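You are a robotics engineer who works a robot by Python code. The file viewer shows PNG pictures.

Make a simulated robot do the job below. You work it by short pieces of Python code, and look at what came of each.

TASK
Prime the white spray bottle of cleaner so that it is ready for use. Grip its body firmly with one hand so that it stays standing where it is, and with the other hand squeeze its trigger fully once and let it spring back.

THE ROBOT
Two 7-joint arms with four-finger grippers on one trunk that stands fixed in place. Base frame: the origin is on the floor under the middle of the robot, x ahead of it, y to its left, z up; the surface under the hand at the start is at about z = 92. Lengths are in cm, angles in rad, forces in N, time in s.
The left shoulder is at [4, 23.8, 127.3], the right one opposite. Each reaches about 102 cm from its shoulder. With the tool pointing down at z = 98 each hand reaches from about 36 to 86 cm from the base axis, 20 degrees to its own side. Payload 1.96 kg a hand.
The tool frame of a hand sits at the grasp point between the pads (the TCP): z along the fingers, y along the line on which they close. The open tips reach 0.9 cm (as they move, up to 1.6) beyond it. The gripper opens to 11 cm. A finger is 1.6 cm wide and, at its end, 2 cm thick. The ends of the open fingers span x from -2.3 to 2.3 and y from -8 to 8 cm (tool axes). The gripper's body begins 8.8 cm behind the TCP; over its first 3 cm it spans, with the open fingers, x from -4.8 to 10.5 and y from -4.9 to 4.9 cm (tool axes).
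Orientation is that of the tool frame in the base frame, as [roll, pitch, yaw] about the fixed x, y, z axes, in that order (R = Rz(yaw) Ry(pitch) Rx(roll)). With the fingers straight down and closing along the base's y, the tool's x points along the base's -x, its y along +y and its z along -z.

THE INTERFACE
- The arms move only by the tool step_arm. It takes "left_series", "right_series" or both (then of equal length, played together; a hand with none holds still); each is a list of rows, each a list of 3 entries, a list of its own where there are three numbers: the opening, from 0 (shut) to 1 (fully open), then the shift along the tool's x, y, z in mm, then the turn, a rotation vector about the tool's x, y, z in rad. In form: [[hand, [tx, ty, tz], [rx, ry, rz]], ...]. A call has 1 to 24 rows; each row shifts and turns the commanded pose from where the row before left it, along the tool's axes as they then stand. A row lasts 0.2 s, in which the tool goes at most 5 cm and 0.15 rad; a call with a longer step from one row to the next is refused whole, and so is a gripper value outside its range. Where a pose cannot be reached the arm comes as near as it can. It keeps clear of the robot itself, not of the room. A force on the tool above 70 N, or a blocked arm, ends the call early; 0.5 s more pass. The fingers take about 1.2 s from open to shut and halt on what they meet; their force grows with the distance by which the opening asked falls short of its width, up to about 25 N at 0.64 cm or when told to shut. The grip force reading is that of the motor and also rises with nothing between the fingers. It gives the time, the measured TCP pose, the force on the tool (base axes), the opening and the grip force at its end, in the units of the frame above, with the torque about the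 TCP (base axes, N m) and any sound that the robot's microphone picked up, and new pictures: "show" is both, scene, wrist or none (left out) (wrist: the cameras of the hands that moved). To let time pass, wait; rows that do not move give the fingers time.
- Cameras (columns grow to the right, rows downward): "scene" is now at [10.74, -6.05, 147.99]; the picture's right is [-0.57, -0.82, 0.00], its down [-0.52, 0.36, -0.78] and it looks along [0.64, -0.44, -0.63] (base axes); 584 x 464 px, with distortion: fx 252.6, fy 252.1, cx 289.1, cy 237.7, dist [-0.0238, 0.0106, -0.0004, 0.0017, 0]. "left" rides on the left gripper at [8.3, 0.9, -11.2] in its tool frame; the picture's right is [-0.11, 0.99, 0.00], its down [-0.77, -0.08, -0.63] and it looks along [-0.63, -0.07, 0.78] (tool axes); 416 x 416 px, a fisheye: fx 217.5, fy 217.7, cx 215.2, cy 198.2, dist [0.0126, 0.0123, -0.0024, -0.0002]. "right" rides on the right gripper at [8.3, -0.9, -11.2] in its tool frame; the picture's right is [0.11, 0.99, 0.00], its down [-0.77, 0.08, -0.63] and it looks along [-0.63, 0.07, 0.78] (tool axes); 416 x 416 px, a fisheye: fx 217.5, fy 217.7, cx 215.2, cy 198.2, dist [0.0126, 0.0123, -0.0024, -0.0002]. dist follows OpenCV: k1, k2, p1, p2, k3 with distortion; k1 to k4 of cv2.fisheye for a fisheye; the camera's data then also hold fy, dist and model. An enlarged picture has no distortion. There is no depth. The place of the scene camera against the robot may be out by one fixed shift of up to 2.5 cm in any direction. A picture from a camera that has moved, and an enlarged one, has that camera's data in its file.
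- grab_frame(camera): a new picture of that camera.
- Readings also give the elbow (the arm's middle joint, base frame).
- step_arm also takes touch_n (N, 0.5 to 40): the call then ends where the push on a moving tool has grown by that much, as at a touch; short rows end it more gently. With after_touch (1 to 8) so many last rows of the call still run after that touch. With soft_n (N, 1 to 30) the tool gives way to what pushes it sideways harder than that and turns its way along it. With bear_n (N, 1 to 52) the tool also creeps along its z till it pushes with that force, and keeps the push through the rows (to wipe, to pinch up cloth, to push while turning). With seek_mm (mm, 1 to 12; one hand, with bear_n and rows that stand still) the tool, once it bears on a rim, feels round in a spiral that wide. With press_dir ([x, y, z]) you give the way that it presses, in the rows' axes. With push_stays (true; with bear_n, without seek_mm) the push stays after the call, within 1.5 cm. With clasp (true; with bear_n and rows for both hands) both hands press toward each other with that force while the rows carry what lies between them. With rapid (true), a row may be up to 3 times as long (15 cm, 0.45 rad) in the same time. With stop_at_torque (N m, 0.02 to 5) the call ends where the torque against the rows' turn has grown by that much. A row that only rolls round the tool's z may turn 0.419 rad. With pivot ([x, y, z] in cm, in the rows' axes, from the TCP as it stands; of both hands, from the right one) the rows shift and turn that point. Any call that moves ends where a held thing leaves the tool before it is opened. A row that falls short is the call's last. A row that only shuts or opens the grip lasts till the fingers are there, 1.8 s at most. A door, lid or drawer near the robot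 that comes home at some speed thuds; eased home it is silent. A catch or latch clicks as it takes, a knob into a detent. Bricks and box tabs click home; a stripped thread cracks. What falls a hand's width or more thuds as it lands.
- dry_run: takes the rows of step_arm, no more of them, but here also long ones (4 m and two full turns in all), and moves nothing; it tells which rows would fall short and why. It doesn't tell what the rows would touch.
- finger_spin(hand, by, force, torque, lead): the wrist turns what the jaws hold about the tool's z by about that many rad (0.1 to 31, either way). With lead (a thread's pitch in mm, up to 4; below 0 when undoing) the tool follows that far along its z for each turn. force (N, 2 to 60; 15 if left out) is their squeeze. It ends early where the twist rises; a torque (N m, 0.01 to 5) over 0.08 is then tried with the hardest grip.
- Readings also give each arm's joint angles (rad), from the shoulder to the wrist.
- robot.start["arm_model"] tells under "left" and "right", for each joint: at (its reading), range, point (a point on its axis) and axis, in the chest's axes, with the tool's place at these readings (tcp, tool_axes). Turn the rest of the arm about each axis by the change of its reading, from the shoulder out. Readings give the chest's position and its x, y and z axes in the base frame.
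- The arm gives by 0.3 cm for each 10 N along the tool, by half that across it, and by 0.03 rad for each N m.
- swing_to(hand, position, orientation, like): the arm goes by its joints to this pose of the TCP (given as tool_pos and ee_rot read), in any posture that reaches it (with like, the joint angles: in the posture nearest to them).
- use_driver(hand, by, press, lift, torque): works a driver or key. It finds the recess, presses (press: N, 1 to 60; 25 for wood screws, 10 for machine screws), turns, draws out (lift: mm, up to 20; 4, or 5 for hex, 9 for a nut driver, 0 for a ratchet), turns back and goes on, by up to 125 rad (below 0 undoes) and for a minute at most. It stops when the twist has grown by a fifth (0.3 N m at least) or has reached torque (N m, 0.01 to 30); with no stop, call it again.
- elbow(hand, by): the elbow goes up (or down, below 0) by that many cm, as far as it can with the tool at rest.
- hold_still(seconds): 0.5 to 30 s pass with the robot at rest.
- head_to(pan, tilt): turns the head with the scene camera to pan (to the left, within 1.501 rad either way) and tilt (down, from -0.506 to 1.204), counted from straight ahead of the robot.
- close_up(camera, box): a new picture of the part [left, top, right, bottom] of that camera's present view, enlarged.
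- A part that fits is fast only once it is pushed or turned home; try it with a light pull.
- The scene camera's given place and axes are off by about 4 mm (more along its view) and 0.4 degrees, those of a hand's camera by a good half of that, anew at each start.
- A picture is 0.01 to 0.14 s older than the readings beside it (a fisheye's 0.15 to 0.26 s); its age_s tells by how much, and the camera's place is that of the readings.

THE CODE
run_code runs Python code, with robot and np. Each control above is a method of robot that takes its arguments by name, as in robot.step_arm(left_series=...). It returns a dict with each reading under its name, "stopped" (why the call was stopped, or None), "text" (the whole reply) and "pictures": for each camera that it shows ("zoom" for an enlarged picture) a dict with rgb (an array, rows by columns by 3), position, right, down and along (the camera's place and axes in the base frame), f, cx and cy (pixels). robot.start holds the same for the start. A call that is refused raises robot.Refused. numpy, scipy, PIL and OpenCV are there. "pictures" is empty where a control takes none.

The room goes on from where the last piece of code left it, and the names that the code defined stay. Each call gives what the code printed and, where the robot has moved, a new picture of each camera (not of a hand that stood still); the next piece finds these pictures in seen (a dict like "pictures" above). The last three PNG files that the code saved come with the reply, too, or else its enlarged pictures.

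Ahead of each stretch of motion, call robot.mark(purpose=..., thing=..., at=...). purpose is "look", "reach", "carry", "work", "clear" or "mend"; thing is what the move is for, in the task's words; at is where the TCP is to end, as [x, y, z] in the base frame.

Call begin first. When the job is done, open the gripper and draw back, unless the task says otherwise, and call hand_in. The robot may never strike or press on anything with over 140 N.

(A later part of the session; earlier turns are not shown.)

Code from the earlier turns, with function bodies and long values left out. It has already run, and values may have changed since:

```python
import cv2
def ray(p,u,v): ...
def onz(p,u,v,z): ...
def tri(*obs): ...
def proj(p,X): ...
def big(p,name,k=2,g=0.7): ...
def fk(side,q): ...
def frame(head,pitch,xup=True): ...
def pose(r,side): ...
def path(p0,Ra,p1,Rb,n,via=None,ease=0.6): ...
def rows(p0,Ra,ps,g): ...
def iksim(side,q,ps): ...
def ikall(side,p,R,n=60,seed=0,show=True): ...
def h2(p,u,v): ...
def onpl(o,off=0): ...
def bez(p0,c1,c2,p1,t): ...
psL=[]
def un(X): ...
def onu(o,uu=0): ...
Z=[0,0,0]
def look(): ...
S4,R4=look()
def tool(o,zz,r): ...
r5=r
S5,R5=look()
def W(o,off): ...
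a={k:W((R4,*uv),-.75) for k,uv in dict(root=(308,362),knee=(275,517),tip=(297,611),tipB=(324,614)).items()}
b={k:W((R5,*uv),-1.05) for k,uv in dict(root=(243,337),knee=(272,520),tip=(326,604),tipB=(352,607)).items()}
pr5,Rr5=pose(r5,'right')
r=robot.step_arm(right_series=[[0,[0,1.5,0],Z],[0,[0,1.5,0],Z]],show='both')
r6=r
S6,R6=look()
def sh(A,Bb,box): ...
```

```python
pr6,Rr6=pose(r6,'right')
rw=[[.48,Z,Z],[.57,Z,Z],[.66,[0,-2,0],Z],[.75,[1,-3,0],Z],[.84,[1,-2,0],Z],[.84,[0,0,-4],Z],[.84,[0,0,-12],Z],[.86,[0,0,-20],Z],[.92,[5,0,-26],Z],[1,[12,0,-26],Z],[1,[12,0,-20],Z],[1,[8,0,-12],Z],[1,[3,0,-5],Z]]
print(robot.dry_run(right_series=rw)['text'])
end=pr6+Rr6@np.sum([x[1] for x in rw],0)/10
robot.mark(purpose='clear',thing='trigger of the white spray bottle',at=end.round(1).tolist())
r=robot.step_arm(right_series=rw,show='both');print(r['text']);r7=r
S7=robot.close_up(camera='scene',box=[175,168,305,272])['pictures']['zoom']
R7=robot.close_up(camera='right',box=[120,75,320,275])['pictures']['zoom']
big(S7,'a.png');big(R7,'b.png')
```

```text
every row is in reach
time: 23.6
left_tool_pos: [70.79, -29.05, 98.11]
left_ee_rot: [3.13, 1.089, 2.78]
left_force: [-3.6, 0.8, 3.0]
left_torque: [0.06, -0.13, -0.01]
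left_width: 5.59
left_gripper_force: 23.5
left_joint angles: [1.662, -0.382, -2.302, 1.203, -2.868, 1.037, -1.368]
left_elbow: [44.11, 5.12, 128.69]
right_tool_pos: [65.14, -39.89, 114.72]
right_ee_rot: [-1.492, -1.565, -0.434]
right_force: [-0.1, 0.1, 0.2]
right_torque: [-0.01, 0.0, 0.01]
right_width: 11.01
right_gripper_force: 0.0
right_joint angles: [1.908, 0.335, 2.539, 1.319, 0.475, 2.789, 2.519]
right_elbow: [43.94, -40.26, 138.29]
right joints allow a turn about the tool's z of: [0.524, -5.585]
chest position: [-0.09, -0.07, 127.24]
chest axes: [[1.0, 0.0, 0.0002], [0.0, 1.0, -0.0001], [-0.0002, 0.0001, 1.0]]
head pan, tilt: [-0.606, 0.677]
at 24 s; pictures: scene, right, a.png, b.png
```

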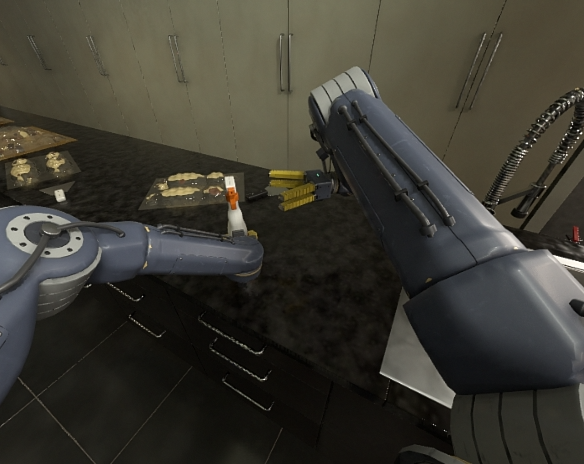

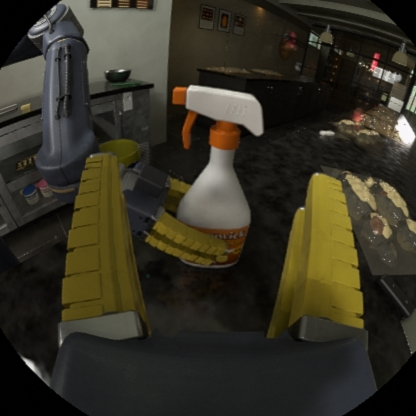

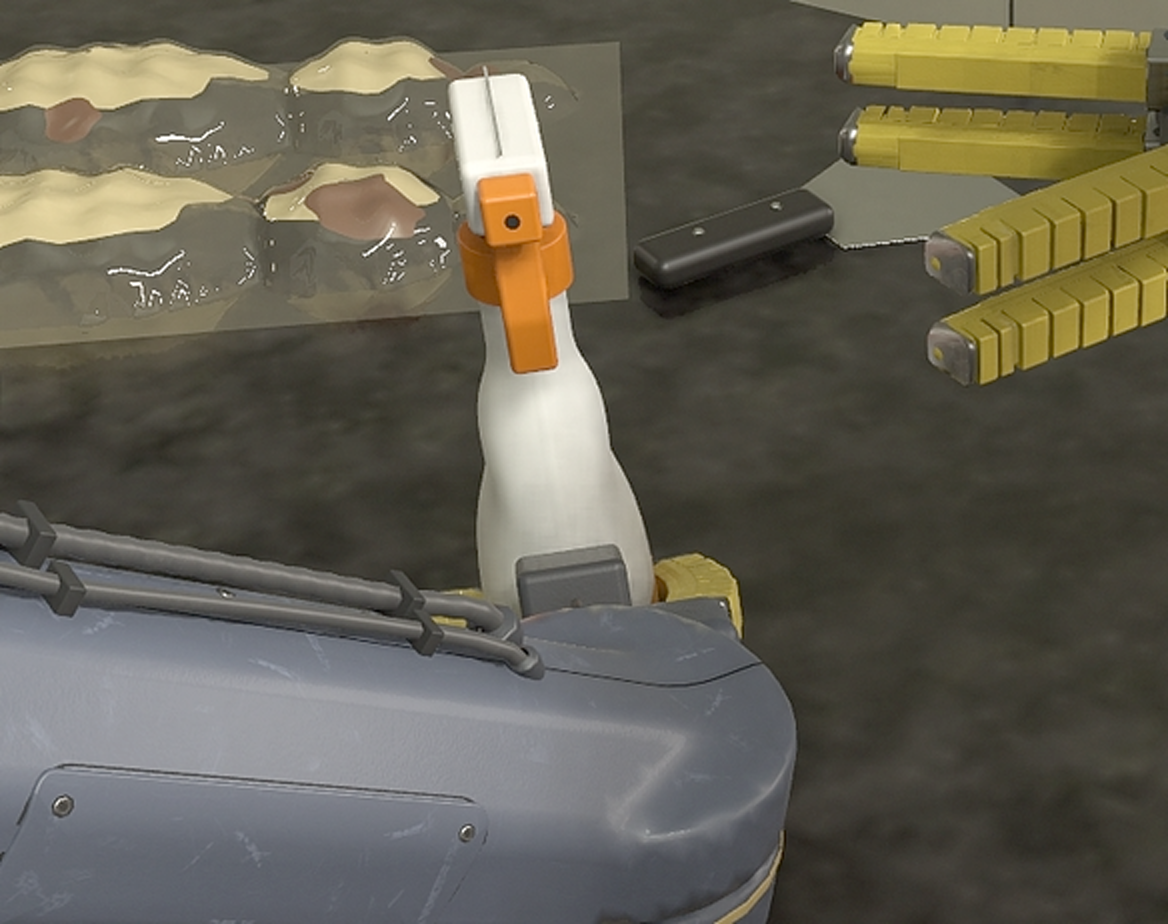

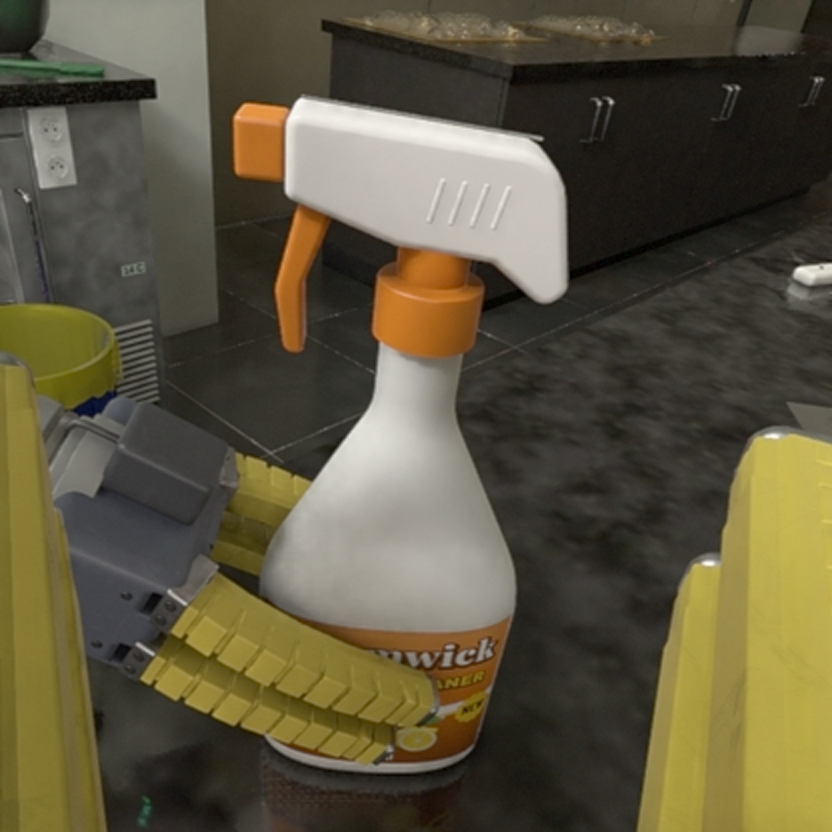

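```python
pl7,Rl7=pose(r7,'left')
back=psL[20:10:-1]
rw=[[.56,Z,Z],[.7,Z,Z],[.85,Z,Z],[1,Z,Z]]+rows(pl7,Rl7,back,1)
d=robot.dry_run(left_series=rw)['text'];print(d)
if 'every row' in d:
    robot.mark(purpose='clear',thing='body of the white spray bottle',at=back[-1][0].round(1).tolist())
    r=robot.step_arm(left_series=rw,show='both');print(r['text'])
    S8=robot.close_up(camera='scene',box=[175,168,305,272])['pictures']['zoom']
    R8=robot.close_up(camera='right',box=[120,75,320,275])['pictures']['zoom']
    big(S8,'a.png');big(R8,'b.png')
```

```text
every row is in reach
time: 28.7
left_tool_pos: [55.5, -19.12, 108.54]
left_ee_rot: [-3.135, 0.693, 2.779]
left_force: [-0.3, 0.0, 0.1]
left_torque: [0.03, -0.01, 0.01]
left_width: 11.01
left_gripper_force: 0.0
left_joint angles: [2.009, -0.129, -2.049, 1.836, -2.379, 1.185, -1.607]
left_elbow: [43.89, 15.0, 144.48]
right_tool_pos: [65.16, -39.89, 114.69]
right_ee_rot: [-1.34, -1.567, -0.586]
right_force: [-0.4, 0.6, -0.4]
right_torque: [0.01, -0.01, 0.01]
right_width: 11.01
right_gripper_force: 0.1
right_joint angles: [1.908, 0.337, 2.539, 1.318, 0.475, 2.789, 2.519]
right_elbow: [43.94, -40.26, 138.29]
left joints allow a turn about the tool's z of: [1.396, -5.236]
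chest position: [-0.07, -0.07, 127.24]
chest axes: [[1.0, 0.0, 0.0], [0.0, 1.0, -0.0001], [0.0, 0.0001, 1.0]]
head pan, tilt: [-0.606, 0.677]
at 29 s; pictures: scene, right, left, a.png, b.png
```

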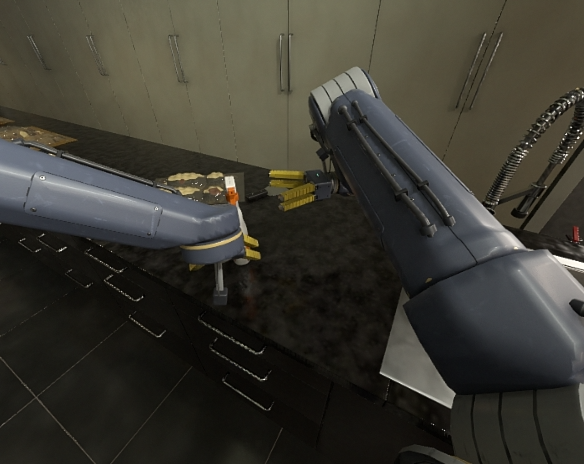

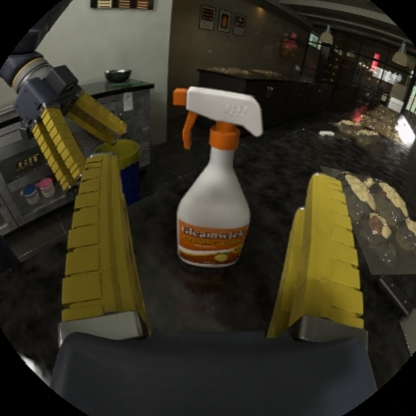

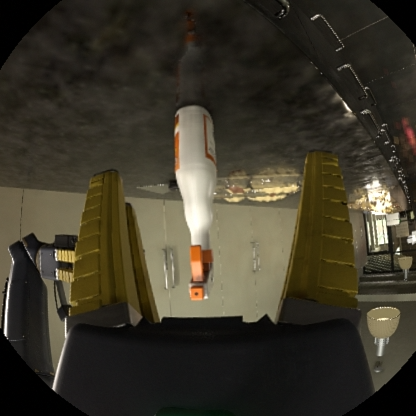

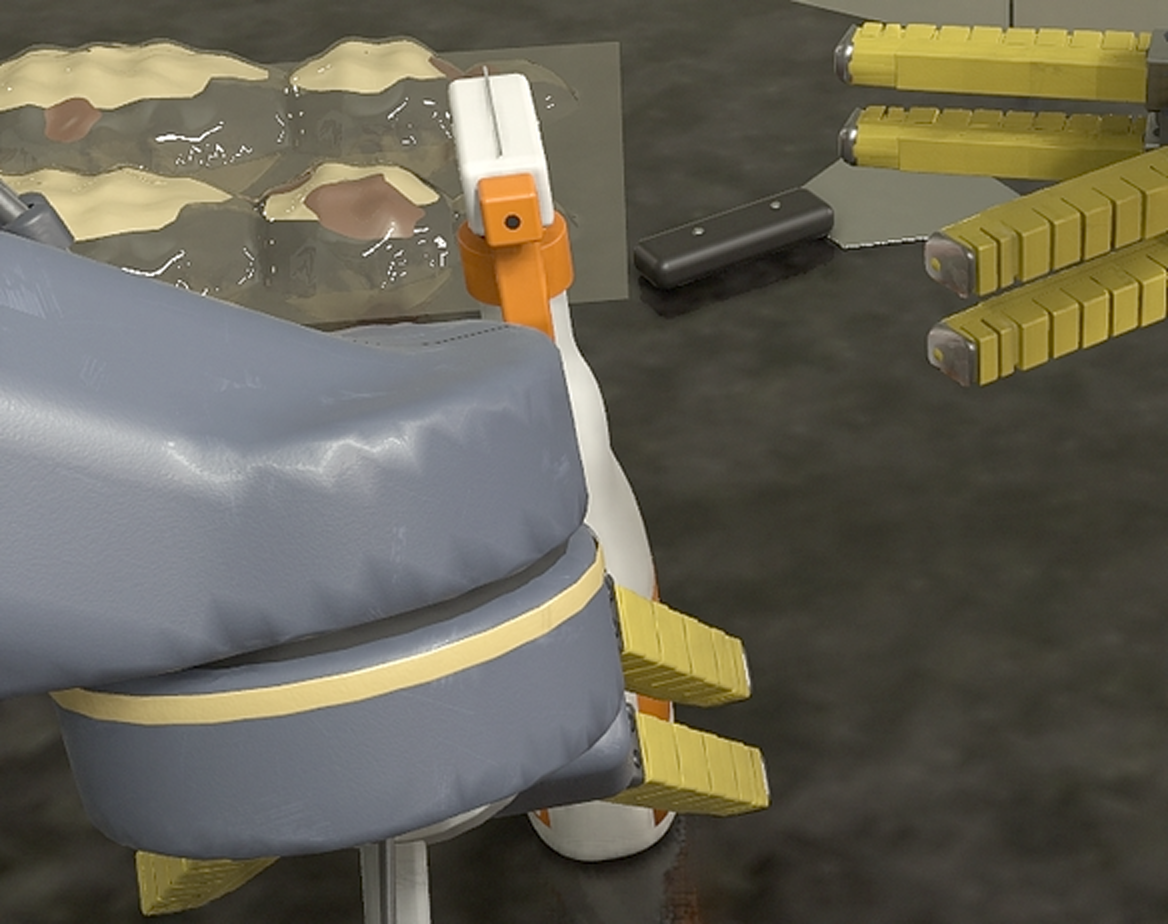

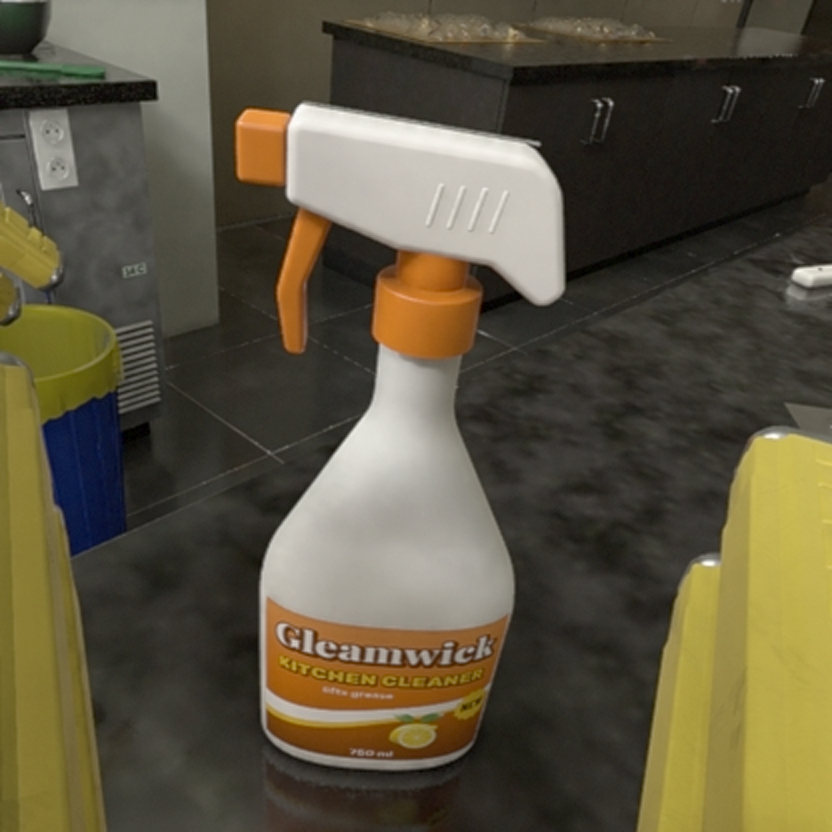

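Request:
hand_in()

```text
Handed in.
```

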